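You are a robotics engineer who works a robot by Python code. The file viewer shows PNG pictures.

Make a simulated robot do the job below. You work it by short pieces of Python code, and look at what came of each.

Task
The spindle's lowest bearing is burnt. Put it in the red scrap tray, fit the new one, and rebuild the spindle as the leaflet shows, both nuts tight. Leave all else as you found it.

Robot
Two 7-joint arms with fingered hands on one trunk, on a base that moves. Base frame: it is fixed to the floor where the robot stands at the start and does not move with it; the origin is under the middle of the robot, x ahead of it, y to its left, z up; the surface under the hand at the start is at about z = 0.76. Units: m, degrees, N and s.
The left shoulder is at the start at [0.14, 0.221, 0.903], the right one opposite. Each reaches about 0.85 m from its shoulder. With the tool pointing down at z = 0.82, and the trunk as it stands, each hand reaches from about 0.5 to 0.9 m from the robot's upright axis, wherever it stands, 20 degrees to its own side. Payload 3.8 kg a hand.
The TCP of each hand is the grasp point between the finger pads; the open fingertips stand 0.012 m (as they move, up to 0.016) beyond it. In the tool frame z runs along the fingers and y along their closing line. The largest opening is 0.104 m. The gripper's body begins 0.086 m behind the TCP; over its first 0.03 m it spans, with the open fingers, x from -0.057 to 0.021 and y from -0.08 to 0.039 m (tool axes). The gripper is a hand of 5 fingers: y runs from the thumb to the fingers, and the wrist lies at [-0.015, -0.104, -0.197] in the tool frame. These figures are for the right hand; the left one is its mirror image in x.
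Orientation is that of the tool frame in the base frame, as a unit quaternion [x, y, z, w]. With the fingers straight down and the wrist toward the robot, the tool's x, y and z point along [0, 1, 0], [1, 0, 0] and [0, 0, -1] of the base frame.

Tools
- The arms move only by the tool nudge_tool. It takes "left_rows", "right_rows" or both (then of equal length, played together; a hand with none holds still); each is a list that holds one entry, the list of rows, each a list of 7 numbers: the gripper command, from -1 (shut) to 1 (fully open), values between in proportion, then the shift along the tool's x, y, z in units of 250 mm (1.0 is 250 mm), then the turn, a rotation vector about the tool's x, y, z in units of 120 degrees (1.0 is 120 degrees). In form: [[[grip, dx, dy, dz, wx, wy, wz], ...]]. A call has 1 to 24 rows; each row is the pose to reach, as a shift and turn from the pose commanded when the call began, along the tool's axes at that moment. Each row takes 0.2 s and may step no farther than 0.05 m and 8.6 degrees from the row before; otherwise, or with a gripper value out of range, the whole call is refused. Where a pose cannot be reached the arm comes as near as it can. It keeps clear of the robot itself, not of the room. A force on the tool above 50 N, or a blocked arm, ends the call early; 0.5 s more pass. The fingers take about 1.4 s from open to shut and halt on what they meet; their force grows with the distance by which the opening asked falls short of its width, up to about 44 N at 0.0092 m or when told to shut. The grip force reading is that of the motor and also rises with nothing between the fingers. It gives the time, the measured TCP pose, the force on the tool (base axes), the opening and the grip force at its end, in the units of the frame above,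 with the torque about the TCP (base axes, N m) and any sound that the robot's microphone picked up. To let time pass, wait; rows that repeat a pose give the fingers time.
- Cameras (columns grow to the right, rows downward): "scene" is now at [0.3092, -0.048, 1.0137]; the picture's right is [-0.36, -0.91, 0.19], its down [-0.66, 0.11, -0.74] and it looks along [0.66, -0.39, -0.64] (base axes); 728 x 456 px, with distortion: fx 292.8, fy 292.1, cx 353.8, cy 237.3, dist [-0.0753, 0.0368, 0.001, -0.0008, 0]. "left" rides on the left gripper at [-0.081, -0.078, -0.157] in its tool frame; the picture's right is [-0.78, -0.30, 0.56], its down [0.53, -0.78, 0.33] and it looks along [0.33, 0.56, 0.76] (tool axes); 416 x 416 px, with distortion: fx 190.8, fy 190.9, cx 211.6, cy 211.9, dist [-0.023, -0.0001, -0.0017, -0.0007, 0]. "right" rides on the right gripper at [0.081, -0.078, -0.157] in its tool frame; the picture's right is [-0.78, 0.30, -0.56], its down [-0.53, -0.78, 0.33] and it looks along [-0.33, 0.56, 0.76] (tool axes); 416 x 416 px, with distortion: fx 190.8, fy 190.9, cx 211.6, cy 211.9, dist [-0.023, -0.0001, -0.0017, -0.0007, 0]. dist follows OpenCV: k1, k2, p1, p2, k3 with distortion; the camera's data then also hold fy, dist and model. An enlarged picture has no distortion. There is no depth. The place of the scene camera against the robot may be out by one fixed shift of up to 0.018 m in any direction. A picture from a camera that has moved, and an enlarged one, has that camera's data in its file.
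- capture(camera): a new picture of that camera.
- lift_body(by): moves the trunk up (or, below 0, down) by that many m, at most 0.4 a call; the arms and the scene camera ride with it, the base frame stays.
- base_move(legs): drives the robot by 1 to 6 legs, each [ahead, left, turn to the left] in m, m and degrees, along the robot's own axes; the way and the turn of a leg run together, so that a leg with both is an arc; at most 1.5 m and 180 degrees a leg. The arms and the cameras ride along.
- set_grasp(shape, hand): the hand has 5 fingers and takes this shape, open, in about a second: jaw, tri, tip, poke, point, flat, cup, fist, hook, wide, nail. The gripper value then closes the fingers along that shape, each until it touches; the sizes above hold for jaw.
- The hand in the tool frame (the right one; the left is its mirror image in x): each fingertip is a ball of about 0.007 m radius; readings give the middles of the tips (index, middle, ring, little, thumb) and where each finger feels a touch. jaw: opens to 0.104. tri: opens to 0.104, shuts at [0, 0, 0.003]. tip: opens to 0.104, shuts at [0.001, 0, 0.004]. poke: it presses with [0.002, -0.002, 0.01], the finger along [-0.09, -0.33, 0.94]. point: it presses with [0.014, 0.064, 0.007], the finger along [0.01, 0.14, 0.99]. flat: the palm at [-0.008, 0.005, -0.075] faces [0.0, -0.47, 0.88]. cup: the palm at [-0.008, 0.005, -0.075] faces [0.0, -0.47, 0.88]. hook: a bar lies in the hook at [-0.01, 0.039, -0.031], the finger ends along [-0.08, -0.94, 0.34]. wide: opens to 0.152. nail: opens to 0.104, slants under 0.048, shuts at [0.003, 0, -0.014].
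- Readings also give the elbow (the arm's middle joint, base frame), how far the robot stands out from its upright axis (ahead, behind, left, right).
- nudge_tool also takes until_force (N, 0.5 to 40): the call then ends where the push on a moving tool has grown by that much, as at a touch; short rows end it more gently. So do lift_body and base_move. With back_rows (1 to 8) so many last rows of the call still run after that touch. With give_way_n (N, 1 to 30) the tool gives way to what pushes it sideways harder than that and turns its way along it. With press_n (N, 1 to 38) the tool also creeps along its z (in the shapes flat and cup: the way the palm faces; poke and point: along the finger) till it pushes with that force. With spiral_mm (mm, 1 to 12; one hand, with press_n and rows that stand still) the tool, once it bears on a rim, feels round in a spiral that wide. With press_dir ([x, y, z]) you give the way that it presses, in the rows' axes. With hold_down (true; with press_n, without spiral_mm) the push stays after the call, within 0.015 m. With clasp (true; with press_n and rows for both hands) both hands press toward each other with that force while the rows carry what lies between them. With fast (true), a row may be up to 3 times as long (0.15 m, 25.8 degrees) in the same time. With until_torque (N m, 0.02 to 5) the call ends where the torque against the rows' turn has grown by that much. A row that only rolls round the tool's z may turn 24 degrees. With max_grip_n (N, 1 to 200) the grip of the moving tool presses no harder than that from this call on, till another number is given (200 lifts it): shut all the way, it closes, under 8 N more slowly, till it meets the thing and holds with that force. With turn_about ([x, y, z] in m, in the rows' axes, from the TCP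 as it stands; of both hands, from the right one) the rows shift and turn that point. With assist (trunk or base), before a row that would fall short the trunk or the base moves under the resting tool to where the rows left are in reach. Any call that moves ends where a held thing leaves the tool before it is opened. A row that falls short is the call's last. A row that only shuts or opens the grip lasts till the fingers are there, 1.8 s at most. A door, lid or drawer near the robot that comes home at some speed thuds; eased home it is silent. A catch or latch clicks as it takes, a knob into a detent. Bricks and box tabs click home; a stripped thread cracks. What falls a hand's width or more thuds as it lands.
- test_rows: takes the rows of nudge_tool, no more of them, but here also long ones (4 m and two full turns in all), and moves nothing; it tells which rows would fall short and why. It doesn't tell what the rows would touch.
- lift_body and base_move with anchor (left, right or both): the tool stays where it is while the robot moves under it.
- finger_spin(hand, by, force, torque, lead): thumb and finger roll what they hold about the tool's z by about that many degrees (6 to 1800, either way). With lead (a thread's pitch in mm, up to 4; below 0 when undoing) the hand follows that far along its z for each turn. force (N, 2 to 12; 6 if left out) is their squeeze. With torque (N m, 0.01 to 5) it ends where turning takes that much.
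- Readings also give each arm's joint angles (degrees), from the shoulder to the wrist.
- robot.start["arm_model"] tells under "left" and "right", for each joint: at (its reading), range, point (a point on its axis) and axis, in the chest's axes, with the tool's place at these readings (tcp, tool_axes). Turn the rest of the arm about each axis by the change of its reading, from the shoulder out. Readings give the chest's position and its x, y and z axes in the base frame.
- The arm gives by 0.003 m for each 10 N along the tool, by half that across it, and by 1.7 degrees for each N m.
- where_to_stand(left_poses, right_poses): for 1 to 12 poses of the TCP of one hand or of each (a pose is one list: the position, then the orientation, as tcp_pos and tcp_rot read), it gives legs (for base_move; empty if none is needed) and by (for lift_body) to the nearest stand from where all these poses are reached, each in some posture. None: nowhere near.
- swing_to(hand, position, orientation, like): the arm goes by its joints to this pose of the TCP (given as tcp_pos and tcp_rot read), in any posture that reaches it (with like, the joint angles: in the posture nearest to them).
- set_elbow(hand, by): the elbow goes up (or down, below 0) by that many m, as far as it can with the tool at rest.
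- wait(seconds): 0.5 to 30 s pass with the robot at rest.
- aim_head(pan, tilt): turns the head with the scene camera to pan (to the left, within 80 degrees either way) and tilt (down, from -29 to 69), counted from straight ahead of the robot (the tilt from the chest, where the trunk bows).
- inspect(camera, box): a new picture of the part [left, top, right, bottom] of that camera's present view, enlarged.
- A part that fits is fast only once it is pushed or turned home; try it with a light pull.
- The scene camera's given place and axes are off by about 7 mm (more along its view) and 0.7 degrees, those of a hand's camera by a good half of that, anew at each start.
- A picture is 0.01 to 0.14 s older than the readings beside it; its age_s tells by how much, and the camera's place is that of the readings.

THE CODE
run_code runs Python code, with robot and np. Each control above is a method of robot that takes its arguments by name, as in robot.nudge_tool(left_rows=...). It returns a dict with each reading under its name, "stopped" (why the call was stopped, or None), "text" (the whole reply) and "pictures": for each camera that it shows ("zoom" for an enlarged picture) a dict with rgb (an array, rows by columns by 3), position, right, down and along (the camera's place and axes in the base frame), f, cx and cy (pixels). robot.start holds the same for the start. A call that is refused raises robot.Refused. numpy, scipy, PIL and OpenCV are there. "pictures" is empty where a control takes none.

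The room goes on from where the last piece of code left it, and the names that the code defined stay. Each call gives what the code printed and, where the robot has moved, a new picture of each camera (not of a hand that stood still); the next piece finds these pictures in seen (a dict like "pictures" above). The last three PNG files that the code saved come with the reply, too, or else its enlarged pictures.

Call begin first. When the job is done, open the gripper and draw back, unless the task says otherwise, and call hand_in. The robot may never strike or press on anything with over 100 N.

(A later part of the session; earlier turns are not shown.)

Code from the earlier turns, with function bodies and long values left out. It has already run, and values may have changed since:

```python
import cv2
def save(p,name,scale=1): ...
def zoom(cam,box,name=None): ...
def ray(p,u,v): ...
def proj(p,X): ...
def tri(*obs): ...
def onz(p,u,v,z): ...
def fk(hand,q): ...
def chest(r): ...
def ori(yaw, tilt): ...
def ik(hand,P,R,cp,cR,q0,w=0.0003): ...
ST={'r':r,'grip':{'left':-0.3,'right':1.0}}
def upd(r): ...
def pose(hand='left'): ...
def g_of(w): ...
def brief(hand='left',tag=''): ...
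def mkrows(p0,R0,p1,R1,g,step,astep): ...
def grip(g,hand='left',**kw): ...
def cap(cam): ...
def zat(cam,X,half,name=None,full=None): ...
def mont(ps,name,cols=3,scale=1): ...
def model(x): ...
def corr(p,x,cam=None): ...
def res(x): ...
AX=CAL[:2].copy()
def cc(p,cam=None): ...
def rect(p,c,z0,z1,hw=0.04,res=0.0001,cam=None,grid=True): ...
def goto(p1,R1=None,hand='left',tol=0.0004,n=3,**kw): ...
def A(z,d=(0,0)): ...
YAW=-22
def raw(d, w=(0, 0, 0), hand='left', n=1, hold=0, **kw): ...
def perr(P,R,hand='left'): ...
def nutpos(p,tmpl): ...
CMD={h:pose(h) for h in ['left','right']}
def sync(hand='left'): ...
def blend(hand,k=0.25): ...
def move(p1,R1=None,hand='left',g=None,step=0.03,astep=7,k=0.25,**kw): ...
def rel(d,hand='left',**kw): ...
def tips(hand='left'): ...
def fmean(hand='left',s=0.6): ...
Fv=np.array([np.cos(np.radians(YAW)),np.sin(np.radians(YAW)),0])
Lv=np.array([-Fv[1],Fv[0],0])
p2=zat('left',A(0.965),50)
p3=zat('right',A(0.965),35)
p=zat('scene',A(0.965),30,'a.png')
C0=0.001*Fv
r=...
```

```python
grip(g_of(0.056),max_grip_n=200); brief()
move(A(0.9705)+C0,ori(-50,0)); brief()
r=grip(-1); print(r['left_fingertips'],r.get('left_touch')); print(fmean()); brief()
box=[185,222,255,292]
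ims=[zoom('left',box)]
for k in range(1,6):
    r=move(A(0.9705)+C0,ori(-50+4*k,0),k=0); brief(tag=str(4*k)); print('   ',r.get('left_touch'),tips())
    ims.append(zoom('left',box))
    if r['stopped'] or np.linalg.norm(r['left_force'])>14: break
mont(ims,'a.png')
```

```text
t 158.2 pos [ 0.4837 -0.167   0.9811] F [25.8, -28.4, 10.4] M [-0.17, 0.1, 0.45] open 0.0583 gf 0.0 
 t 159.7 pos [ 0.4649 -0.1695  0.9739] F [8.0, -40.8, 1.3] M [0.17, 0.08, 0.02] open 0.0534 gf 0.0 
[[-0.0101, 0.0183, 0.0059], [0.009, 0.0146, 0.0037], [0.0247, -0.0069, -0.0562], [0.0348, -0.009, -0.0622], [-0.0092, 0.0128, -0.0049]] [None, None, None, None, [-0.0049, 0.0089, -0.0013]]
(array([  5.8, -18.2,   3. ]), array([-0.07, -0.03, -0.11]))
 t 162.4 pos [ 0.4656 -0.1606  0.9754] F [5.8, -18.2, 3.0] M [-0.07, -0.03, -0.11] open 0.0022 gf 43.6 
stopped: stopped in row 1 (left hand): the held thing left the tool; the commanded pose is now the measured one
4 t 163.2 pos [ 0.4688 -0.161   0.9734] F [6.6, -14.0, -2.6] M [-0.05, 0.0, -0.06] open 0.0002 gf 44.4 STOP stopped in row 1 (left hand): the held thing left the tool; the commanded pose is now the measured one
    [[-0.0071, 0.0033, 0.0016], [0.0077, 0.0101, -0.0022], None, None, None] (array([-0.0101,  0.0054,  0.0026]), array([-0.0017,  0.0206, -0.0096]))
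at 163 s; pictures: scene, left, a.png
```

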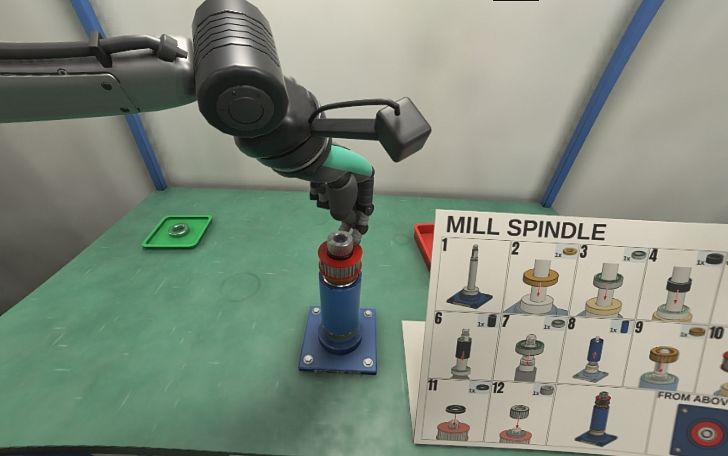

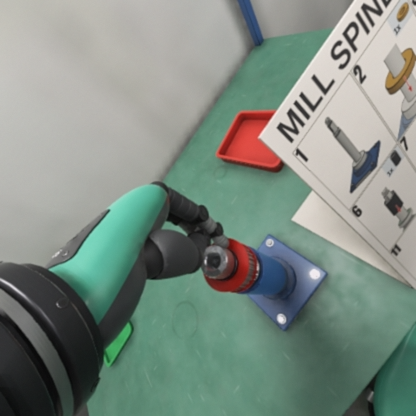

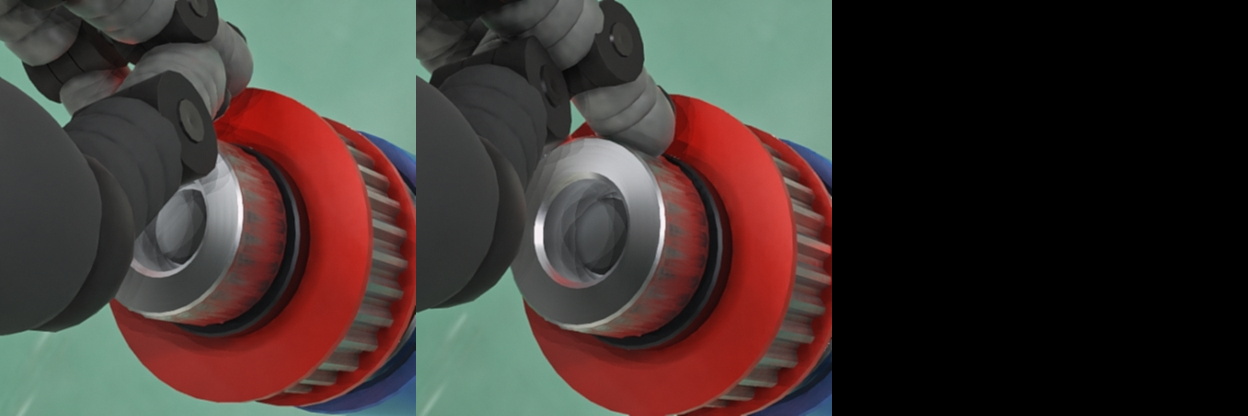

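```python
sync(); rel([0.003,-0.006,0]); brief()
rel([0,0,0.05],step=0.01); brief()
r=grip(1); brief(); print(r['left_fingertips'])
r=grip(g_of(0.056)); brief(); print(r['left_fingertips'])
move(A(1.03)+0.08*Lv,ori(YAW,20))
p=zat('scene',A(0.965),30,'a.png'); save({'rgb':rect(p,AX,0.93,0.995)},'b.png')
```

```text
t 163.8 pos [ 0.4711 -0.1647  0.9715] F [2.8, -5.5, -2.2] M [-0.01, 0.02, 0.01] open 0.0002 gf 44.1 
!! cmd/meas differ [-1.2  3.4  2.7]
 t 165.7 pos [ 0.4706 -0.1636  1.0261] F [-1.1, 0.0, 0.5] M [0.02, 0.0, 0.01] open 0.0002 gf 44.7 
 t 170.9 pos [ 0.4703 -0.1648  1.0245] F [0.5, 0.1, -0.6] M [0.0, 0.01, 0.03] open 0.0977 gf 0.0 
[[-0.0089, 0.057, 0.0034], [0.0089, 0.0583, 0.0036], [0.0253, -0.0073, -0.0549], [0.0369, -0.0078, -0.0625], [-0.0003, -0.0586, 0.0019]]
 t 172.9 pos [ 0.4703 -0.1647  1.0245] F [-0.5, 0.0, 0.1] M [-0.01, 0.0, -0.03] open 0.055 gf 0.1 
[[-0.0097, 0.035, 0.0041], [0.0089, 0.0351, 0.0044], [0.0253, -0.0073, -0.0549], [0.0357, -0.0076, -0.0612], [0.0001, -0.0367, 0.0032]]
at 175 s; pictures: scene, left, a.png, b.png
```

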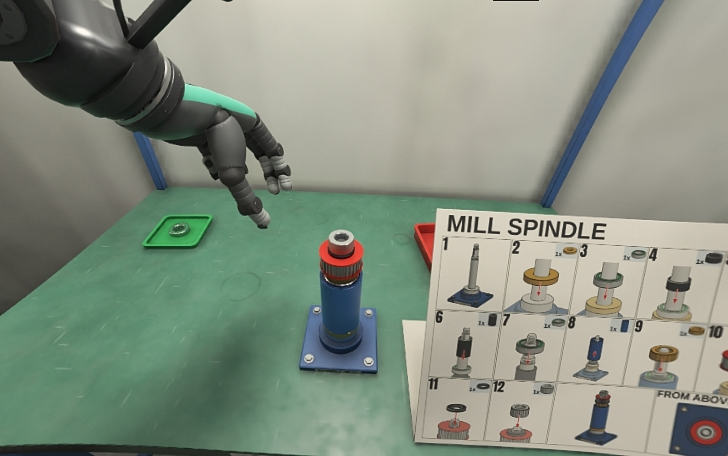

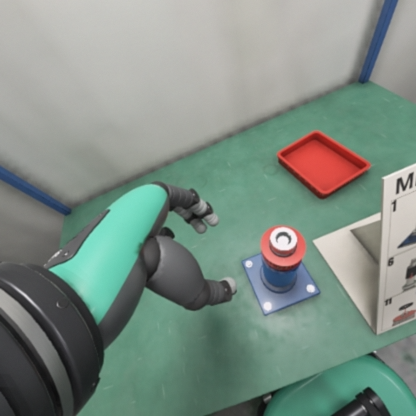

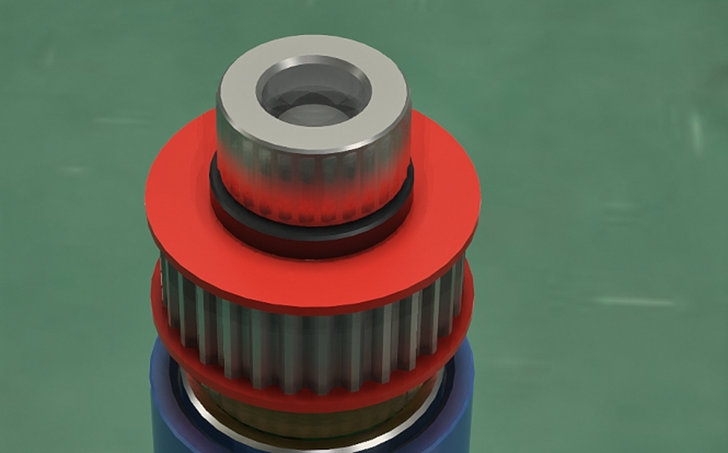

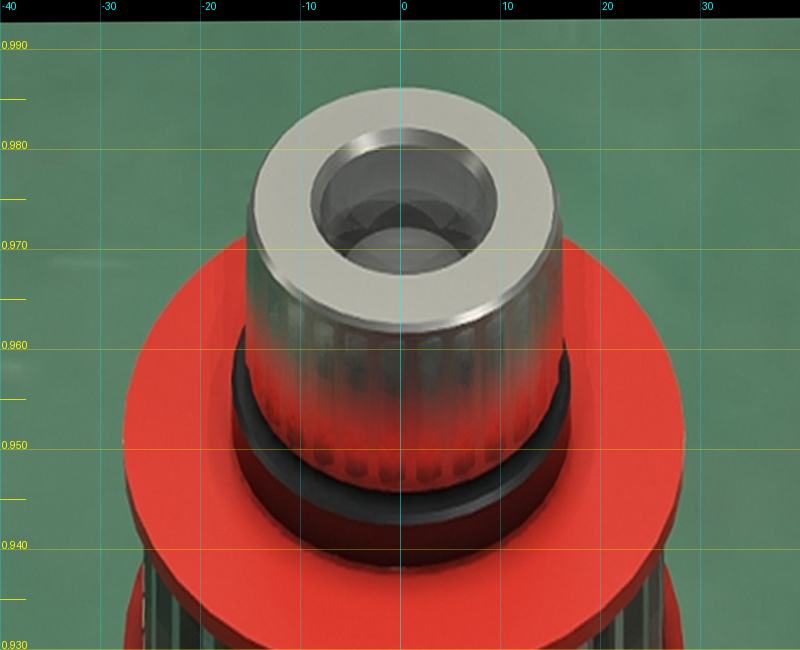

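```python
Y0=-40
def Lof(yaw): return np.array([-np.sin(np.radians(yaw)),np.cos(np.radians(yaw)),0])
C0=0.0005*Fv+0.001*Lof(Y0+10)
move(A(1.02)+C0,ori(Y0,0)); move(A(0.9705)+C0,step=0.012); brief()
r=grip(-1); print(r['left_fingertips'],r.get('left_touch')); print(fmean()); brief()
box=[185,222,255,292]
ims=[zoom('left',box)]
for k in range(1,6):
    r=move(A(0.9705)+C0,ori(Y0+3*k,0),k=0); brief(tag=str(3*k)); print('   ',r.get('left_touch'),tips())
    ims.append(zoom('left',box))
    if r['stopped'] or np.linalg.norm(r['left_force'])>12: break
mont(ims,'a.png')
```

```text
t 178.2 pos [ 0.4621 -0.1538  0.9697] F [-0.5, -0.4, 0.3] M [-0.01, 0.02, 0.02] open 0.0548 gf 0.1 
[[-0.009, 0.0173, 0.0039], [0.0089, 0.0187, 0.0031], [0.0259, -0.0069, -0.0567], [0.0356, -0.0084, -0.0641], [-0.0005, -0.018, 0.0023]] [[-0.0068, 0.0128, 0.0034], [0.006, 0.0158, 0.0053], None, None, [0.0002, -0.0138, 0.0029]]
(array([ 0.3, -2.7, -0.2]), array([0.  , 0.01, 0.06]))
 t 180.5 pos [ 0.4625 -0.1537  0.9696] F [0.3, -2.7, -0.2] M [0.0, 0.01, 0.06] open 0.0193 gf 42.3 
3 t 181.2 pos [ 0.459  -0.1554  0.9697] F [-4.9, -5.0, -1.0] M [-0.03, -0.02, -0.18] open 0.0166 gf 43.8 
    [[-0.0066, 0.0107, 0.0038], [0.0079, 0.0167, 0.0037], None, None, [0.0011, -0.0131, 0.0021]] (array([-0.0113,  0.0129,  0.0024]), array([ 0.0021, -0.0173,  0.0016]))
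6 t 181.7 pos [ 0.4589 -0.1559  0.9689] F [-7.0, -6.2, 0.2] M [-0.09, -0.06, -0.36] open 0.0169 gf 43.7 
    [[-0.0055, 0.0109, 0.0031], [0.0102, 0.0166, 0.0035], None, None, [0.0038, -0.0133, 0.0023]] (array([-0.009 ,  0.013 ,  0.0033]), array([ 0.0042, -0.0179,  0.0019]))
9 t 182.5 pos [ 0.4601 -0.1562  0.9698] F [-4.7, -7.7, 0.4] M [-0.09, -0.05, -0.3] open 0.0171 gf 44.0 
    [[-0.0068, 0.0106, 0.0026], [0.0092, 0.0168, 0.0059], None, None, [0.0006, -0.0121, 0.0024]] (array([-0.009 ,  0.013 ,  0.0033]), array([ 0.0015, -0.0178,  0.0027]))
12 t 183.4 pos [ 0.4625 -0.1538  0.9701] F [-0.6, -6.9, 0.1] M [-0.12, -0.12, -0.05] open 0.0161 gf 43.8 
    [[-0.0089, 0.0109, 0.003], [0.0071, 0.0153, 0.0089], None, None, [-0.0061, -0.0122, 0.0025]] (array([-0.0107,  0.0146,  0.0031]), array([-0.0071, -0.0164,  0.0024]))
15 t 184.5 pos [ 0.4623 -0.156   0.9689] F [1.6, -7.4, -0.5] M [-0.06, -0.2, 0.09] open 0.0161 gf 44.2 
    [[-0.0083, 0.0109, 0.0029], [0.0068, 0.0148, 0.0069], None, None, [-0.0073, -0.0114, 0.0013]] (array([-0.0105,  0.0138,  0.0029]), array([-0.0091, -0.0151,  0.0016]))
at 185 s; pictures: scene, left, a.png
```

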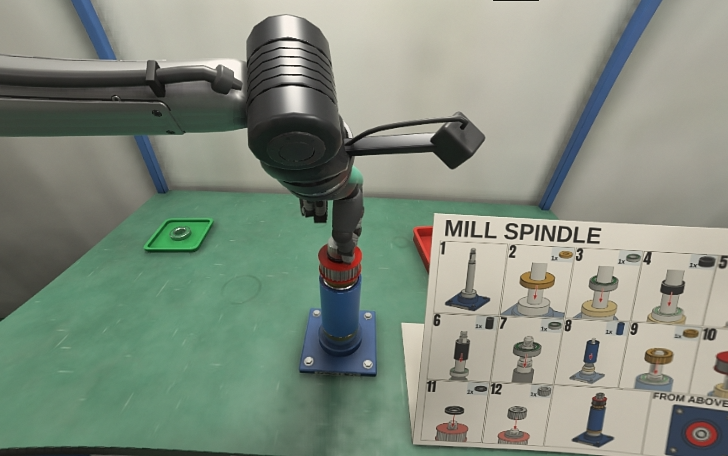

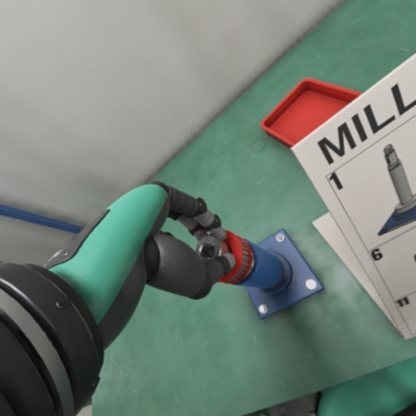

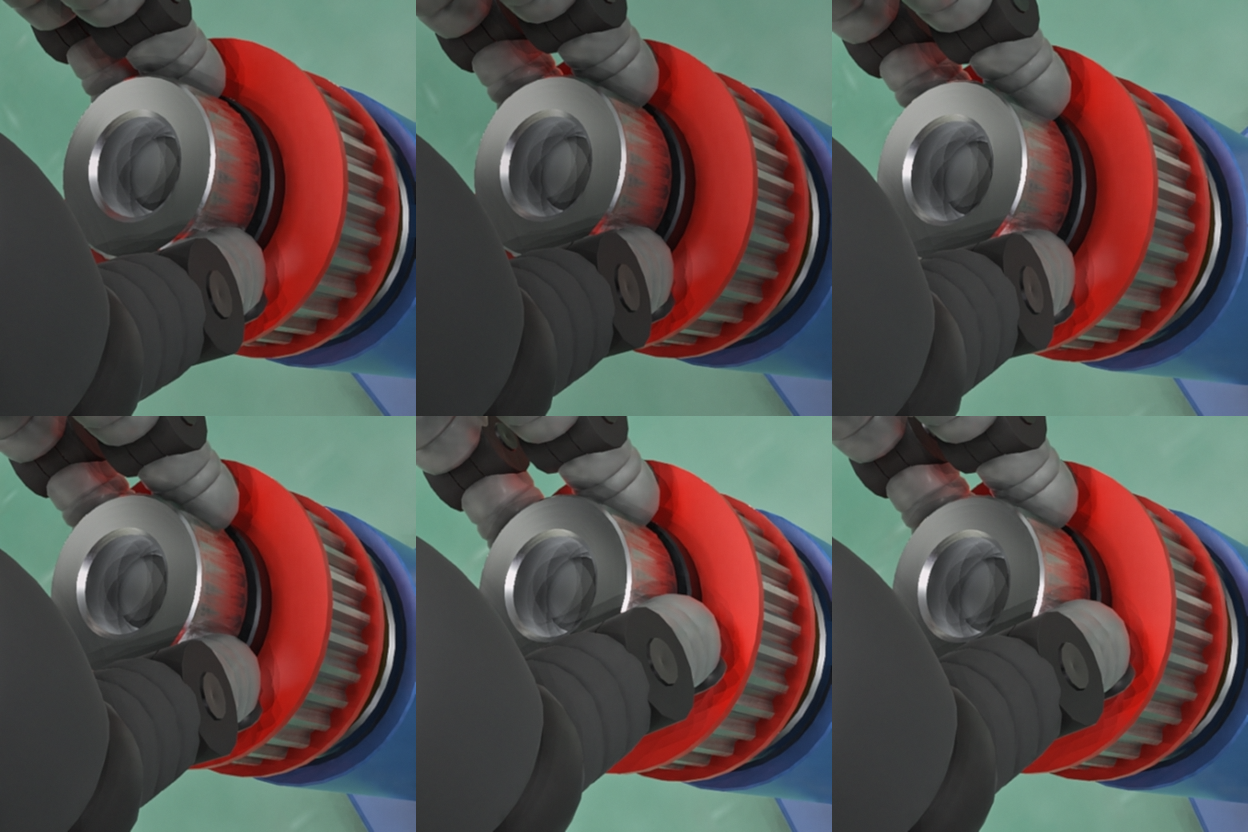

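```python
r=grip(g_of(0.056)); brief(); print(r['left_fingertips'])
if np.linalg.norm(r['left_force'])<5:
    rel([0,0,0.04]); upd(robot.set_grasp(shape='tip',hand='left')); ST['grip']['left']=g_of(0.05)
    C0=0.001*Fv+0.0005*Lv
    move(A(1.01)+C0,ori(Y0,0)); move(A(0.9705)+C0,step=0.012); brief()
    r=grip(-1,max_grip_n=12); print(r['left_fingertips'],r.get('left_touch')); print(fmean()); brief()
    for k in range(1,6):
        r=move(A(0.9705)+C0,ori(Y0+4*k,0),k=0); brief(tag=str(4*k)); print('   ',r.get('left_touch'),tips())
        if r['stopped'] or np.linalg.norm(r['left_force'])>8: break
```

```text
t 187.0 pos [ 0.4628 -0.1546  0.9695] F [-1.2, -0.7, 0.1] M [0.01, -0.01, -0.01] open 0.0566 gf 0.0 
[[-0.0085, 0.0331, 0.0036], [0.0074, 0.035, 0.0041], [0.0246, -0.0071, -0.0556], [0.0364, -0.0079, -0.0619], [-0.0001, -0.0371, 0.0041]]
 t 191.9 pos [ 0.4633 -0.1515  0.9683] F [0.6, 0.0, 0.5] M [-0.03, -0.02, -0.06] open 0.048 gf 0.0 
[[-0.0004, 0.0206, 0.0035], [0.0087, -0.0038, -0.0519], [0.0253, -0.0066, -0.0607], [0.0355, -0.0069, -0.0661], [0.0001, -0.0198, 0.0024]] [[0.0005, 0.0161, 0.0037], None, None, None, [-0.0007, -0.0153, 0.0029]]
(array([0.8, 0.4, 0.3]), array([-0.03, -0.02, -0.03]))
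 t 194.2 pos [ 0.4633 -0.1517  0.9683] F [0.8, 0.4, 0.3] M [-0.03, -0.02, -0.03] open 0.0248 gf 12.2 
4 t 194.9 pos [ 0.4637 -0.1518  0.9697] F [0.1, -2.4, -0.7] M [-0.02, -0.01, -0.03] open 0.0249 gf 12.3 
    [[0.0002, 0.0162, 0.0035], None, None, None, [0.0002, -0.015, 0.0029]] (array([-0.0004,  0.0206,  0.0035]), array([ 0.001 , -0.0195,  0.0025]))
8 t 195.6 pos [ 0.4639 -0.1522  0.9696] F [-1.3, -0.7, -0.4] M [0.0, -0.05, -0.08] open 0.0248 gf 12.2 
    [[-0.0011, 0.0149, 0.0035], None, None, None, [0.0013, -0.0152, 0.0023]] (array([-0.0023,  0.0189,  0.0037]), array([ 0.0011, -0.0218,  0.0029]))
12 t 196.3 pos [ 0.4657 -0.1512  0.9703] F [1.0, -0.5, -0.2] M [-0.04, -0.04, -0.17] open 0.0234 gf 12.2 
    [[-0.0009, 0.0145, 0.0039], None, None, None, [0.0007, -0.0146, 0.0026]] (array([-0.0008,  0.0187,  0.0039]), array([ 0.    , -0.0209,  0.0035]))
16 t 196.9 pos [ 0.4636 -0.1524  0.9708] F [0.5, -0.4, 0.4] M [0.0, -0.07, -0.09] open 0.0231 gf 11.6 
    [[-0.0012, 0.0148, 0.0036], None, None, None, [0.0016, -0.0152, 0.003]] (array([-0.0008,  0.0187,  0.0039]), array([ 0.    , -0.0209,  0.0035]))
20 t 197.5 pos [ 0.4633 -0.1525  0.9706] F [2.2, -1.5, 0.8] M [-0.01, -0.01, -0.17] open 0.023 gf 11.9 
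    [[-0.0015, 0.0151, 0.0044], None, None, None, [0.0008, -0.0149, 0.0032]] (array([-0.0008,  0.0187,  0.0039]), array([ 0.0007, -0.02  ,  0.0032]))
at 197 s; pictures: scene, left
```

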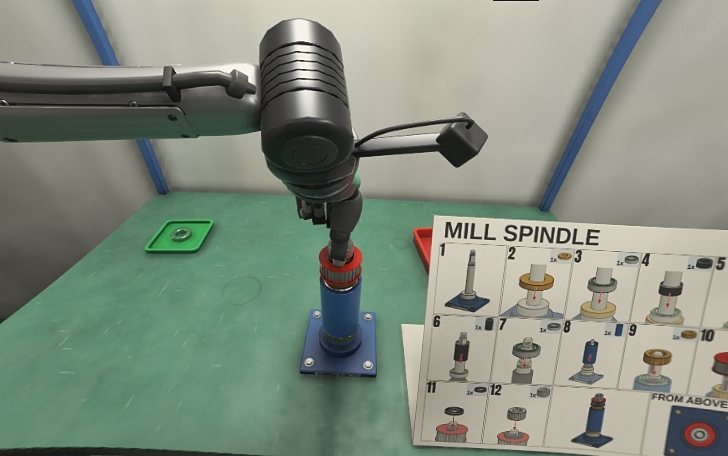

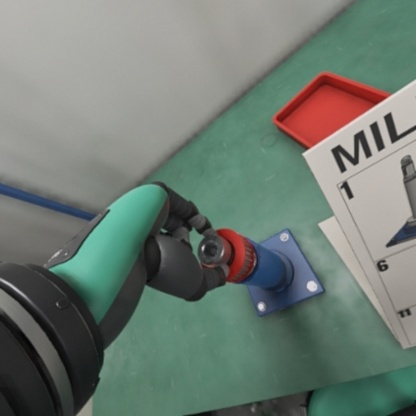

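```python
def unwrap(p,c,rad,z0,z1,span=70,cam=None):
    q=cc(p,cam); d=q['position'][:2]-np.array(c[:2]); a0=np.degrees(np.arctan2(d[1],d[0]))
    th=np.radians(np.round(a0/10)*10+np.arange(-span,span,0.2)); zs=np.arange(z1,z0,-0.0001)
    T,Z=np.meshgrid(th,zs); X=np.stack([c[0]+rad*np.cos(T),c[1]+rad*np.sin(T),Z],-1).reshape(-1,3)
    uv=proj(q,X).reshape(*T.shape,2).astype(np.float32)
    return cv2.remap(np.asarray(p['rgb']),uv[...,0],uv[...,1],cv2.INTER_CUBIC)
def aside(z=1.02):
    rel([0,0,max(0.0,z-CMD['left'][0][2])]); move(A(z)+0.07*Lv,ori(YAW,12))
def nutview():
    p=zat('scene',A(0.965),30); im=rect(p,AX,0.935,0.99,0.025,0.0001,grid=False)
    # centre on the nut's top face
    g=im.astype(int); m=((g.max(2)-g.min(2))<25)&(g.mean(2)>140)
    n,lab,st,ce=cv2.connectedComponentsWithStats(m.astype(np.uint8)); k=1+np.argmax(st[1:,4]); x=st[k,0]+st[k,2]/2; y=st[k,1]
    M=np.float32([[1,0,250-x],[0,1,30-y]]); print('nut top centre u',(x-250)/10,'far edge z',0.99-y*1e-4)
    return cv2.warpAffine(im,M,(500,550))
grip(g_of(0.05)); aside(); N=[nutview()]
move(A(1.01)+C0,ori(Y0,0)); move(A(0.9705)+C0,step=0.012)
r=grip(-1,max_grip_n=12)
for k in range(1,6):
    r=move(A(0.9705)+C0,ori(Y0+4*k,0),k=0); brief(tag=str(4*k))
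    if r['stopped'] or np.linalg.norm(r['left_force'])>8: break
grip(g_of(0.05)); aside(); N.append(nutview())
save({'rgb':np.vstack([n[250:500] for n in N])},'a.png',2)
```

```text
nut top centre u 0.75 far edge z 0.9867
4 t 207.6 pos [ 0.4639 -0.153   0.9709] F [0.7, -4.4, -1.0] M [-0.01, -0.03, -0.08] open 0.026 gf 12.0 
8 t 208.2 pos [ 0.4638 -0.1535  0.9708] F [0.7, -4.4, 0.1] M [-0.03, -0.02, -0.13] open 0.0259 gf 12.4 
12 t 208.8 pos [ 0.4635 -0.1529  0.9693] F [0.5, -0.5, 0.1] M [0.0, 0.01, -0.03] open 0.0249 gf 12.1 
16 t 209.5 pos [ 0.4635 -0.1526  0.9695] F [1.4, -0.4, 0.1] M [0.01, -0.01, -0.13] open 0.0247 gf 12.2 
20 t 210.1 pos [ 0.4634 -0.153   0.9695] F [1.5, -0.6, -0.3] M [0.0, -0.02, -0.14] open 0.0247 gf 12.7 
nut top centre u 0.9 far edge z 0.9867
at 214 s; pictures: scene, left, a.png
```

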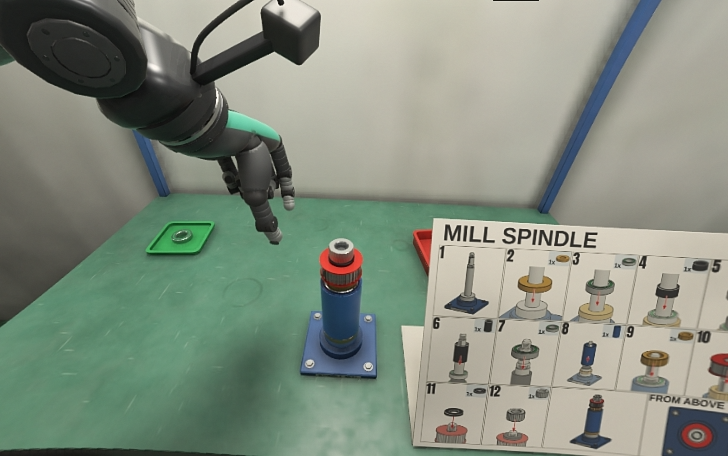

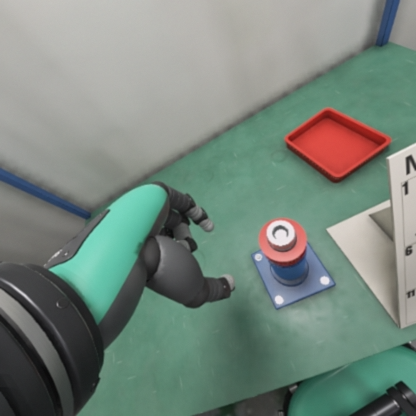

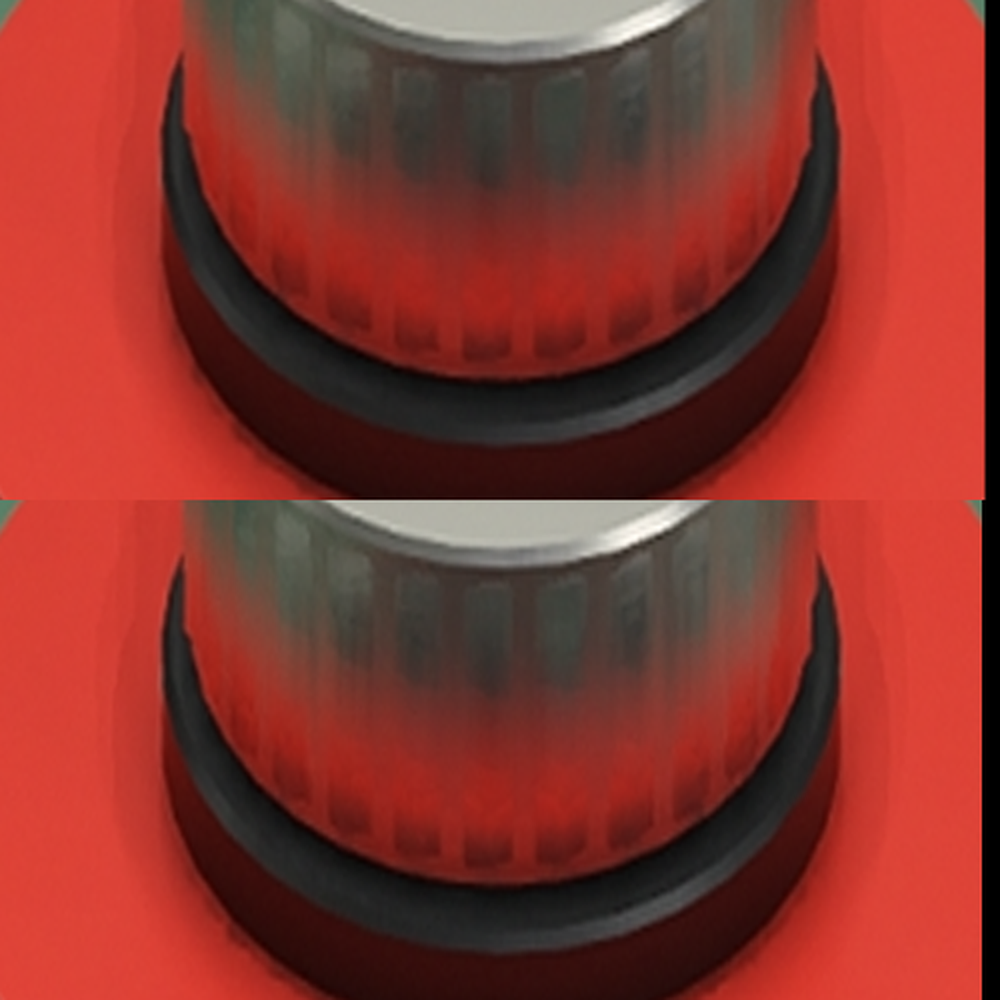

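```python
def Mz(r,c=None):
    # torque on the hand about the spindle's axis
    F=np.array(r['left_force']); M=np.array(r['left_moment']); d=np.array(r['left_tcp_pos'])[:2]-(AX+C0[:2])
    return M[2]+d[0]*F[1]-d[1]*F[0]
def stroke(z,y0,dy,n,gn,wopen,off=None,lim=0.004,verbose=True):
    off=C0 if off is None else off
    move(A(z)+off,ori(y0,0),g=g_of(wopen),step=0.012)
    r=grip(-1,max_grip_n=gn); out=[]
    for k in range(0,n+1):
        if k: r=move(A(z)+off,ori(y0+dy*k,0),k=0)
        R=pose()[1]; Ft=R.T@np.array(r['left_force']); t=r.get('left_touch') or [None]*5
        out.append(Mz(r))
        if verbose: print(dy*k,'Mz %.2f'%Mz(r),'Ftool',Ft.round(1),'gf',r['left_grasp_force'],'op',r['left_opening'],[None if x is None else (np.array(x)*1000).round(1).tolist() for x in t if x is not None])
        xs=[x[0] for x in (t[0],t[4]) if x is not None]
        if r['stopped'] or np.linalg.norm(Ft)>14 or len(xs)<2 or abs(xs[-1])>lim+0.002: break
    r=grip(g_of(wopen)); 
    if np.linalg.norm(r['left_force'])>5: print('!! force after opening',r['left_force'])
    return out
move(A(1.01)+C0,ori(Y0,0))
o=stroke(0.9705,Y0,2,6,30,0.05)
aside(); N.append(nutview())
save({'rgb':np.vstack([n[330:470] for n in N])},'a.png',2)
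```

```text
0 Mz 0.04 Ftool [-2.6 -0.8 -0.1] gf 15.0 op 0.0231 [[-0.1, 16.1, 4.4], [0.7, -15.0, 3.3]]
2 Mz 0.09 Ftool [-0.4 -2.8 -0.2] gf 21.0 op 0.025 [[-1.9, 15.1, 4.0], [1.2, -14.4, 2.7]]
4 Mz -0.02 Ftool [-3.2 -0.6  0.3] gf 30.0 op 0.0226 [[1.0, 14.8, 4.4], [2.2, -15.2, 3.3]]
6 Mz -0.08 Ftool [-2.6 -2.4  0.6] gf 30.1 op 0.0224 [[0.6, 15.0, 4.2], [1.9, -14.1, 3.7]]
8 Mz -0.09 Ftool [-3.3 -2.4  0.7] gf 30.1 op 0.0226 [[-0.8, 14.1, 4.3], [1.6, -14.4, 2.8]]
10 Mz -0.15 Ftool [-4.  -2.4  0. ] gf 30.3 op 0.0225 [[-0.7, 15.2, 3.8], [1.8, -15.0, 2.9]]
12 Mz -0.17 Ftool [-4.4 -1.3 -0.1] gf 29.6 op 0.0223 [[0.0, 15.8, 3.8], [0.9, -15.0, 3.2]]
nut top centre u 0.55 far edge z 0.9868
at 225 s; pictures: scene, a.png
```

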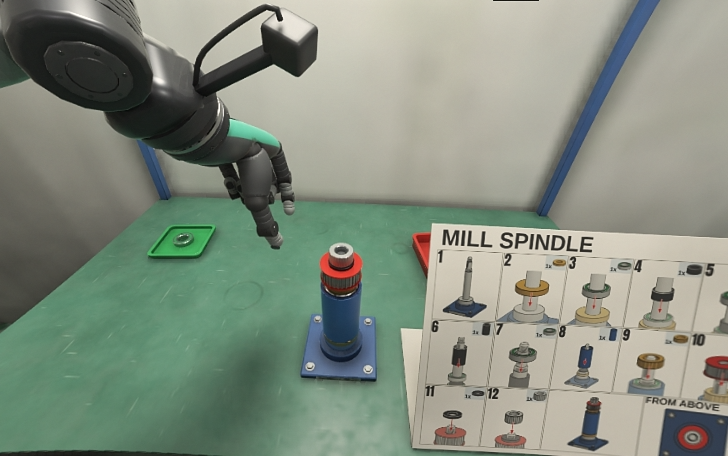

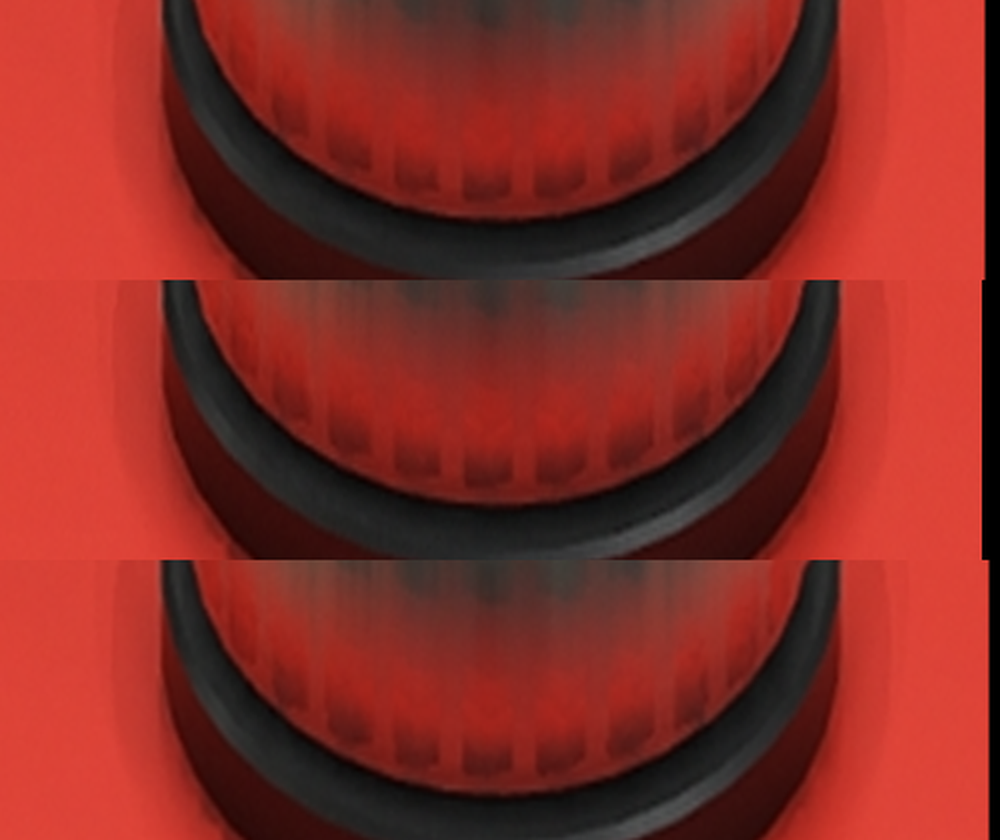

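```python
C0=0.001*Fv-0.0003*Lv
move(A(1.01)+C0,ori(-50,0))
o=stroke(0.9705,-50,4,12,30,0.05)
aside(); N.append(nutview())
save({'rgb':np.vstack([n[330:470] for n in N[-3:]])},'a.png',2)
```

```text
0 Mz -0.16 Ftool [-10.   -0.6  -0.8] gf 30.4 op 0.0197 [[-0.8, 12.9, 3.3], [4.5, -13.6, 2.5]]
4 Mz 0.01 Ftool [-5.1  2.7 -0.2] gf 29.5 op 0.0198 [[-0.1, 13.2, 2.6], [-3.8, -12.9, 2.9]]
8 Mz -0.01 Ftool [-4.7  0.9 -0.3] gf 29.6 op 0.0199 [[-0.5, 14.2, 3.7], [-2.4, -13.3, 2.5]]
12 Mz -0.00 Ftool [-7.6 -0.8  0.6] gf 30.1 op 0.0202 [[-1.2, 13.9, 4.0], [-1.2, -14.0, 3.4]]
16 Mz 0.05 Ftool [-8.8  0.4  0. ] gf 29.5 op 0.0203 [[-0.5, 14.6, 4.0], [1.2, -12.4, 1.7]]
20 Mz -0.04 Ftool [-10.7   0.3   1.1] gf 29.7 op 0.0206 [[-0.6, 13.8, 3.9], [2.4, -12.5, 2.6]]
24 Mz -0.03 Ftool [-9.8 -1.1  0.1] gf 30.2 op 0.0207 [[-0.9, 13.5, 3.3], [2.6, -14.1, 2.1]]
28 Mz -0.01 Ftool [-11.5   0.4   0.6] gf 29.7 op 0.0207 [[-0.9, 14.0, 4.5], [1.8, -14.4, 2.1]]
32 Mz -0.06 Ftool [-10.    1.3   0. ] gf 30.2 op 0.0207 [[-1.1, 13.7, 3.8], [1.2, -13.8, 1.5]]
36 Mz -0.04 Ftool [-11.7   1.4   0.3] gf 29.9 op 0.0207 [[-1.1, 13.7, 4.0], [0.1, -13.5, 2.0]]
40 Mz -0.05 Ftool [-9.7  2.5 -1.2] gf 29.9 op 0.0207 [[-1.3, 14.0, 4.4], [0.3, -13.8, 1.6]]
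44 Mz -0.05 Ftool [-11.3   2.4   0.2] gf 29.6 op 0.0207 [[-1.2, 13.8, 3.8], [-0.1, -13.5, 1.6]]
48 Mz -0.06 Ftool [-9.4  4.1  0.3] gf 29.4 op 0.0205 [[-0.8, 14.3, 3.9], [-2.2, -12.9, 1.5]]
nut top centre u 0.9 far edge z 0.9871
at 242 s; pictures: scene, a.png
```

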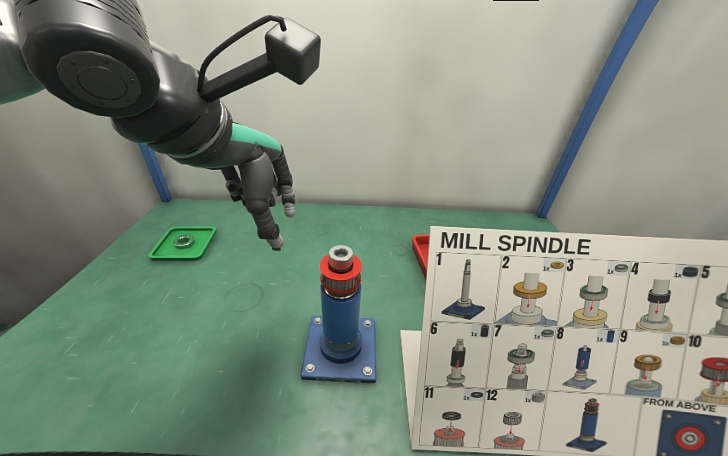

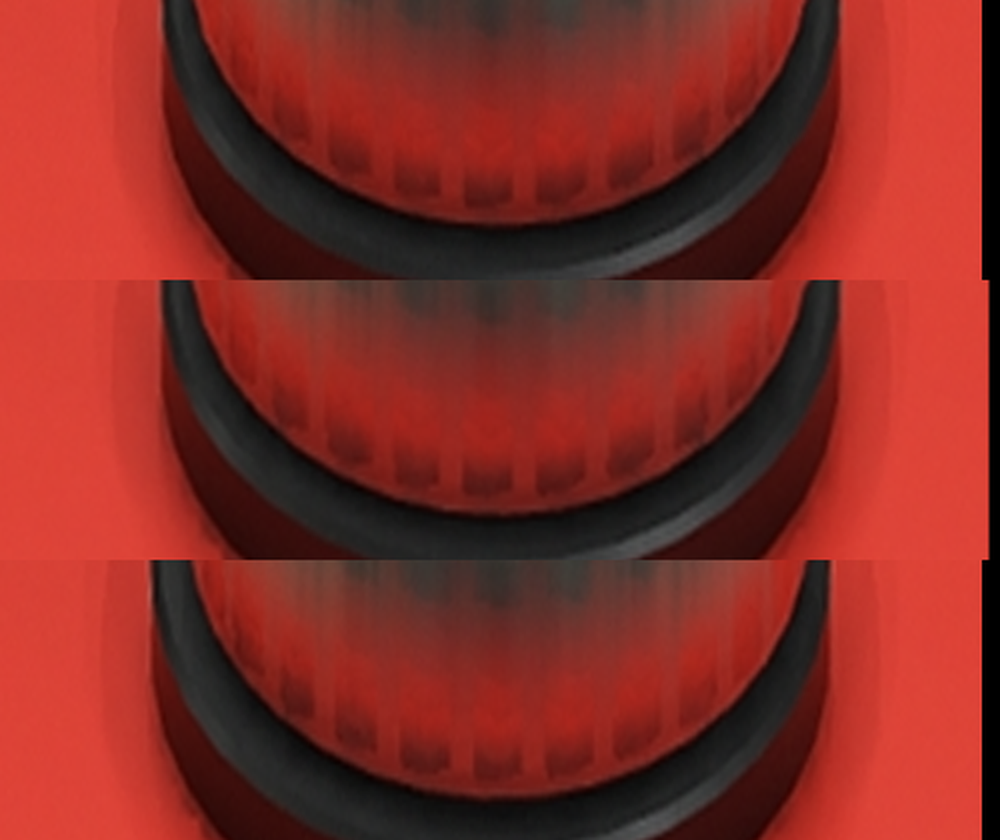

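```python
C0=0.001*Fv+0.0005*Lv
grip(g_of(0.046),max_grip_n=200)
move(A(1.01)+C0,ori(YAW,0)); move(A(0.9705)+C0,step=0.012); brief()
r=upd(robot.finger_spin(hand='left',by=-720,force=6,lead=-1.5)); brief(); print(r['text'][-200:]); print(tips(),r.get('left_touch'))
p2=zat('left',A(0.965),40); p3=zat('right',A(0.965),35); mont([p2,p3],'b.png',2)
```

```text
t 245.4 pos [ 0.4644 -0.154   0.9686] F [-0.5, 0.2, -1.1] M [0.01, 0.01, 0.0] open 0.0465 gf 0.0 
 t 317.5 pos [ 0.464  -0.1531  0.9751] F [0.0, 0.4, -0.8] M [0.04, 0.02, -0.02] open 0.037 gf 0.1 
]
chest position: [0.0294, -0.0059, 1.1007]
chest axes: [[0.9578, -0.2024, -0.2042], [0.2068, 0.9784, 0.0001], [0.1998, -0.0423, 0.9789]]
head pan, tilt: [-7.9, 25.0]
fingers rolled: -720.0
strokes: 8
(array([-0.0006,  0.0259,  0.004 ]), array([ 0.0001, -0.0263,  0.0036])) None
at 318 s; pictures: scene, left, b.png
```

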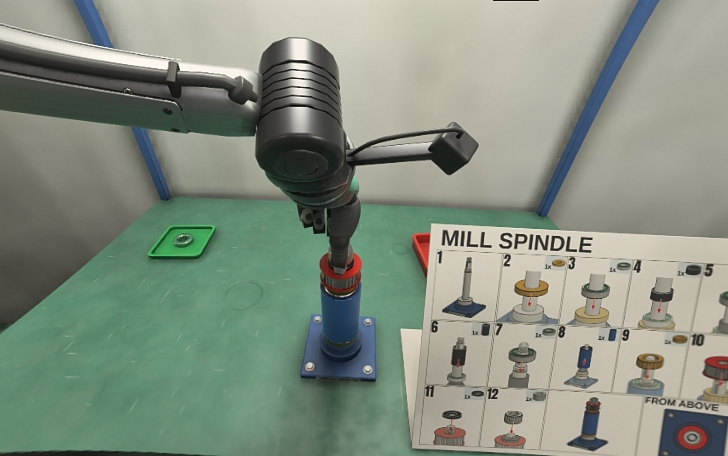

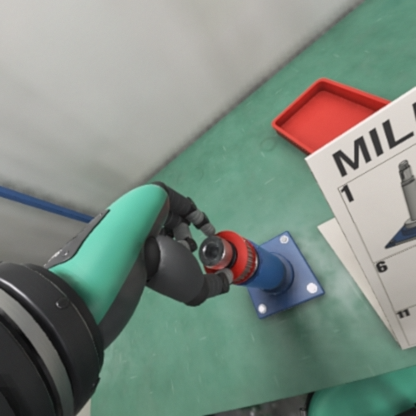

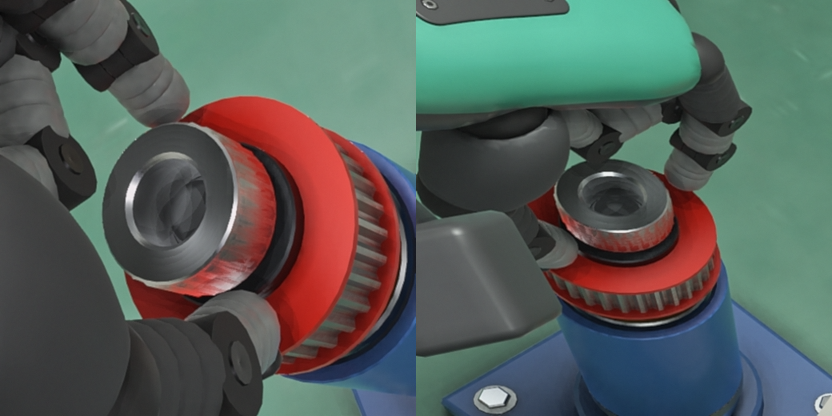

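```python
sync(); grip(g_of(0.05)); aside(1.03); N.append(nutview())
mont([N[-2],N[-1]],'a.png',2)
```

```text
nut top centre u 0.55 far edge z 0.99
at 320 s; pictures: scene, left, a.png
```

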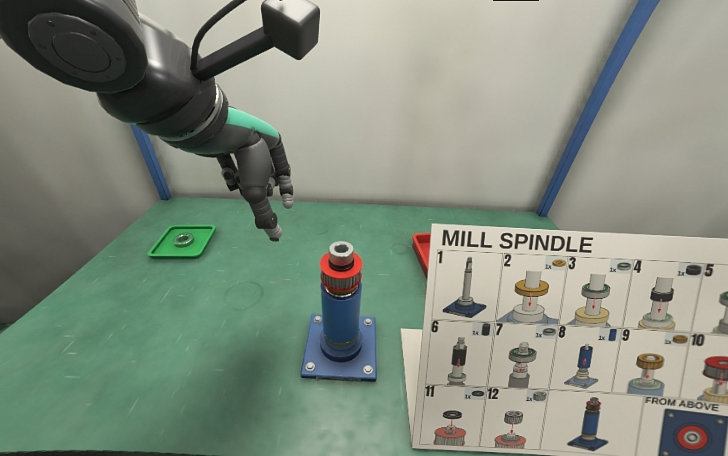

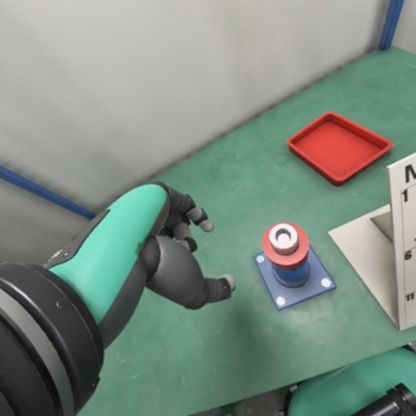

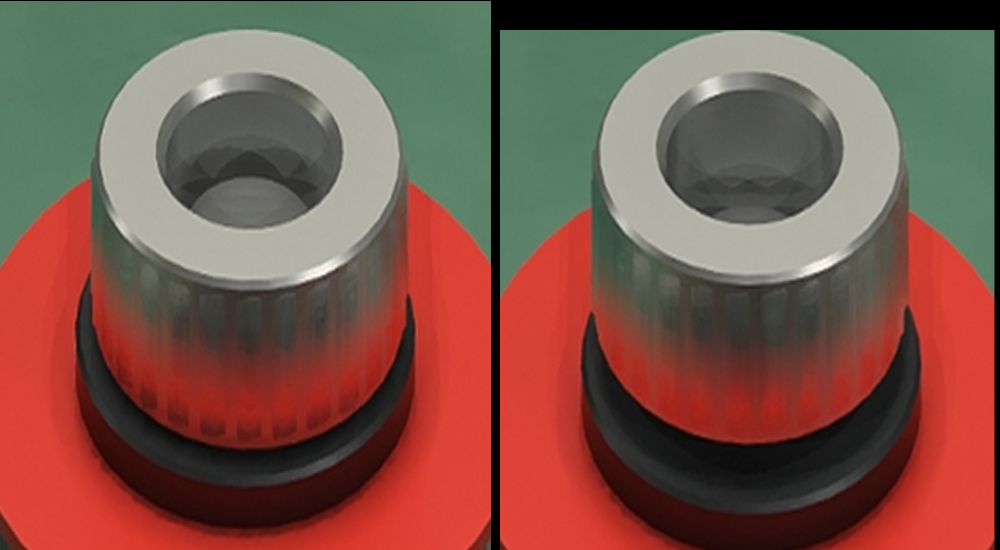

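```python
move(A(1.01)+C0,ori(YAW,0),g=g_of(0.046)); move(A(0.9735)+C0,step=0.012); brief()
r=upd(robot.finger_spin(hand='left',by=-1620,force=6,lead=-1.5)); brief(); print(r['text'][-200:]); print(tips(),r.get('left_touch'))
p2=zat('left',A(0.97),40); p3=zat('right',A(0.97),35); mont([p2,p3],'b.png',2)
```

```text
t 322.6 pos [ 0.4633 -0.1536  0.9718] F [0.7, 1.2, 0.5] M [0.0, 0.0, 0.01] open 0.045 gf 0.1 
 t 383.2 pos [ 0.4651 -0.1513  0.9819] F [-0.2, 0.4, -1.1] M [0.0, -0.01, 0.02] open 0.0206 gf 6.1 STOP it has come off its thread and is still held
s: [[0.959, -0.2027, -0.1981], [0.2068, 0.9784, 0.0002], [0.1938, -0.0412, 0.9802]]
head pan, tilt: [-7.9, 25.0]
fingers rolled: -830.0
strokes: 6
stopped: it has come off its thread and is still held
(array([0.0006, 0.0184, 0.0043]), array([-0.0002, -0.0218,  0.0039])) [[-0.0004, 0.0141, 0.0037], None, None, None, [0.0002, -0.0158, 0.0045]]
at 383 s; pictures: scene, left, b.png
```

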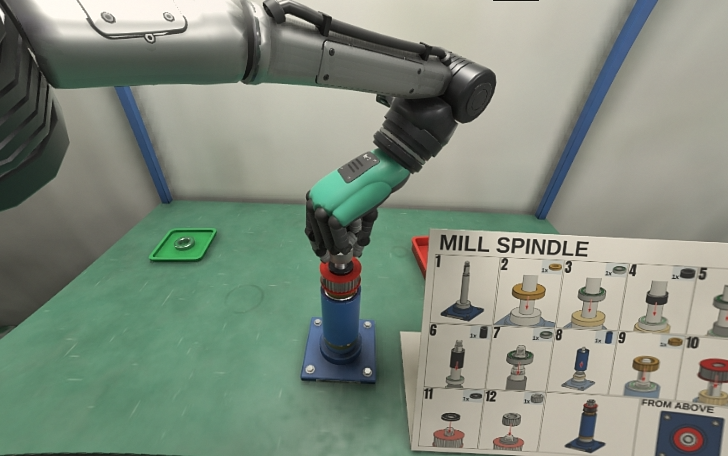

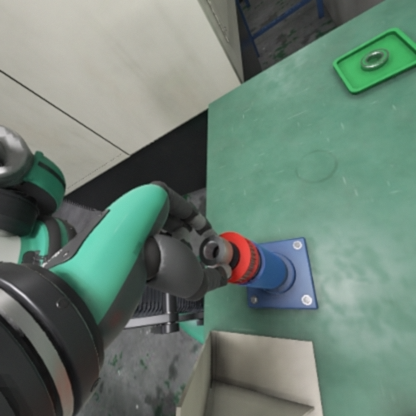

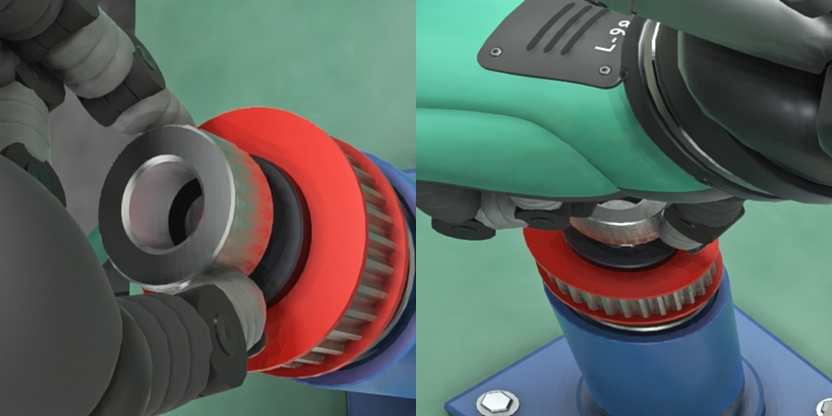

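```python
def T(f,l,z): return A(z)+f*Fv+l*Lv
def yawof(R): return np.degrees(np.arctan2(R[1,1],R[0,1]))
sync(); print(yawof(CMD['left'][1])); ST['grip']['left']=-1
grip(-1,max_grip_n=8)
rel([0,0,0.04],step=0.008); brief()
move(A(1.03),ori(40,0)); move(A(1.03)+0.02*Lv,ori(YAW,0)); brief(); print(tips())
p2=zat('left',pose()[0],40,'a.png')
p=zat('scene',A(0.96),30,'b.png')
PK={}
move(T(0.10,0.11,1.0)); move(T(0.10,0.11,0.79)); brief()
r=move(T(0.10,0.11,0.755),step=0.003,until_force=3); brief(); print(fmean())
```

```text
89.31474431409823
 t 385.3 pos [ 0.4636 -0.1507  1.0228] F [-0.6, 0.1, 0.2] M [0.0, 0.03, 0.04] open 0.0234 gf 8.6 
 t 389.5 pos [ 0.4689 -0.1328  1.0301] F [-0.8, 0.4, -1.9] M [-0.04, 0.02, -0.04] open 0.0234 gf 8.2 
(array([0.0006, 0.0184, 0.0043]), array([ 0.    , -0.022 ,  0.0029]))
 t 392.8 pos [ 0.5971 -0.0881  0.7897] F [-0.7, 0.3, -1.0] M [-0.01, -0.04, 0.0] open 0.0237 gf 7.9 
stopped: stopped in row 8 (left hand): the force on the tool changed by as much as was asked; the commanded pose now lies on the row's line, as far along as the tool got
 t 394.9 pos [ 0.5948 -0.0886  0.7741] F [1.2, 0.2, 0.1] M [-0.01, -0.04, -0.01] open 0.0215 gf 7.6 STOP stopped in row 8 (left hand): the force on the tool changed by as much as was asked; the commanded pose now lies on the row's line, as far along as the tool got
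(array([0.6, 0.5, 1.2]), array([-0.04,  0.  , -0.01]))
at 395 s; pictures: scene, left, a.png, b.png
```

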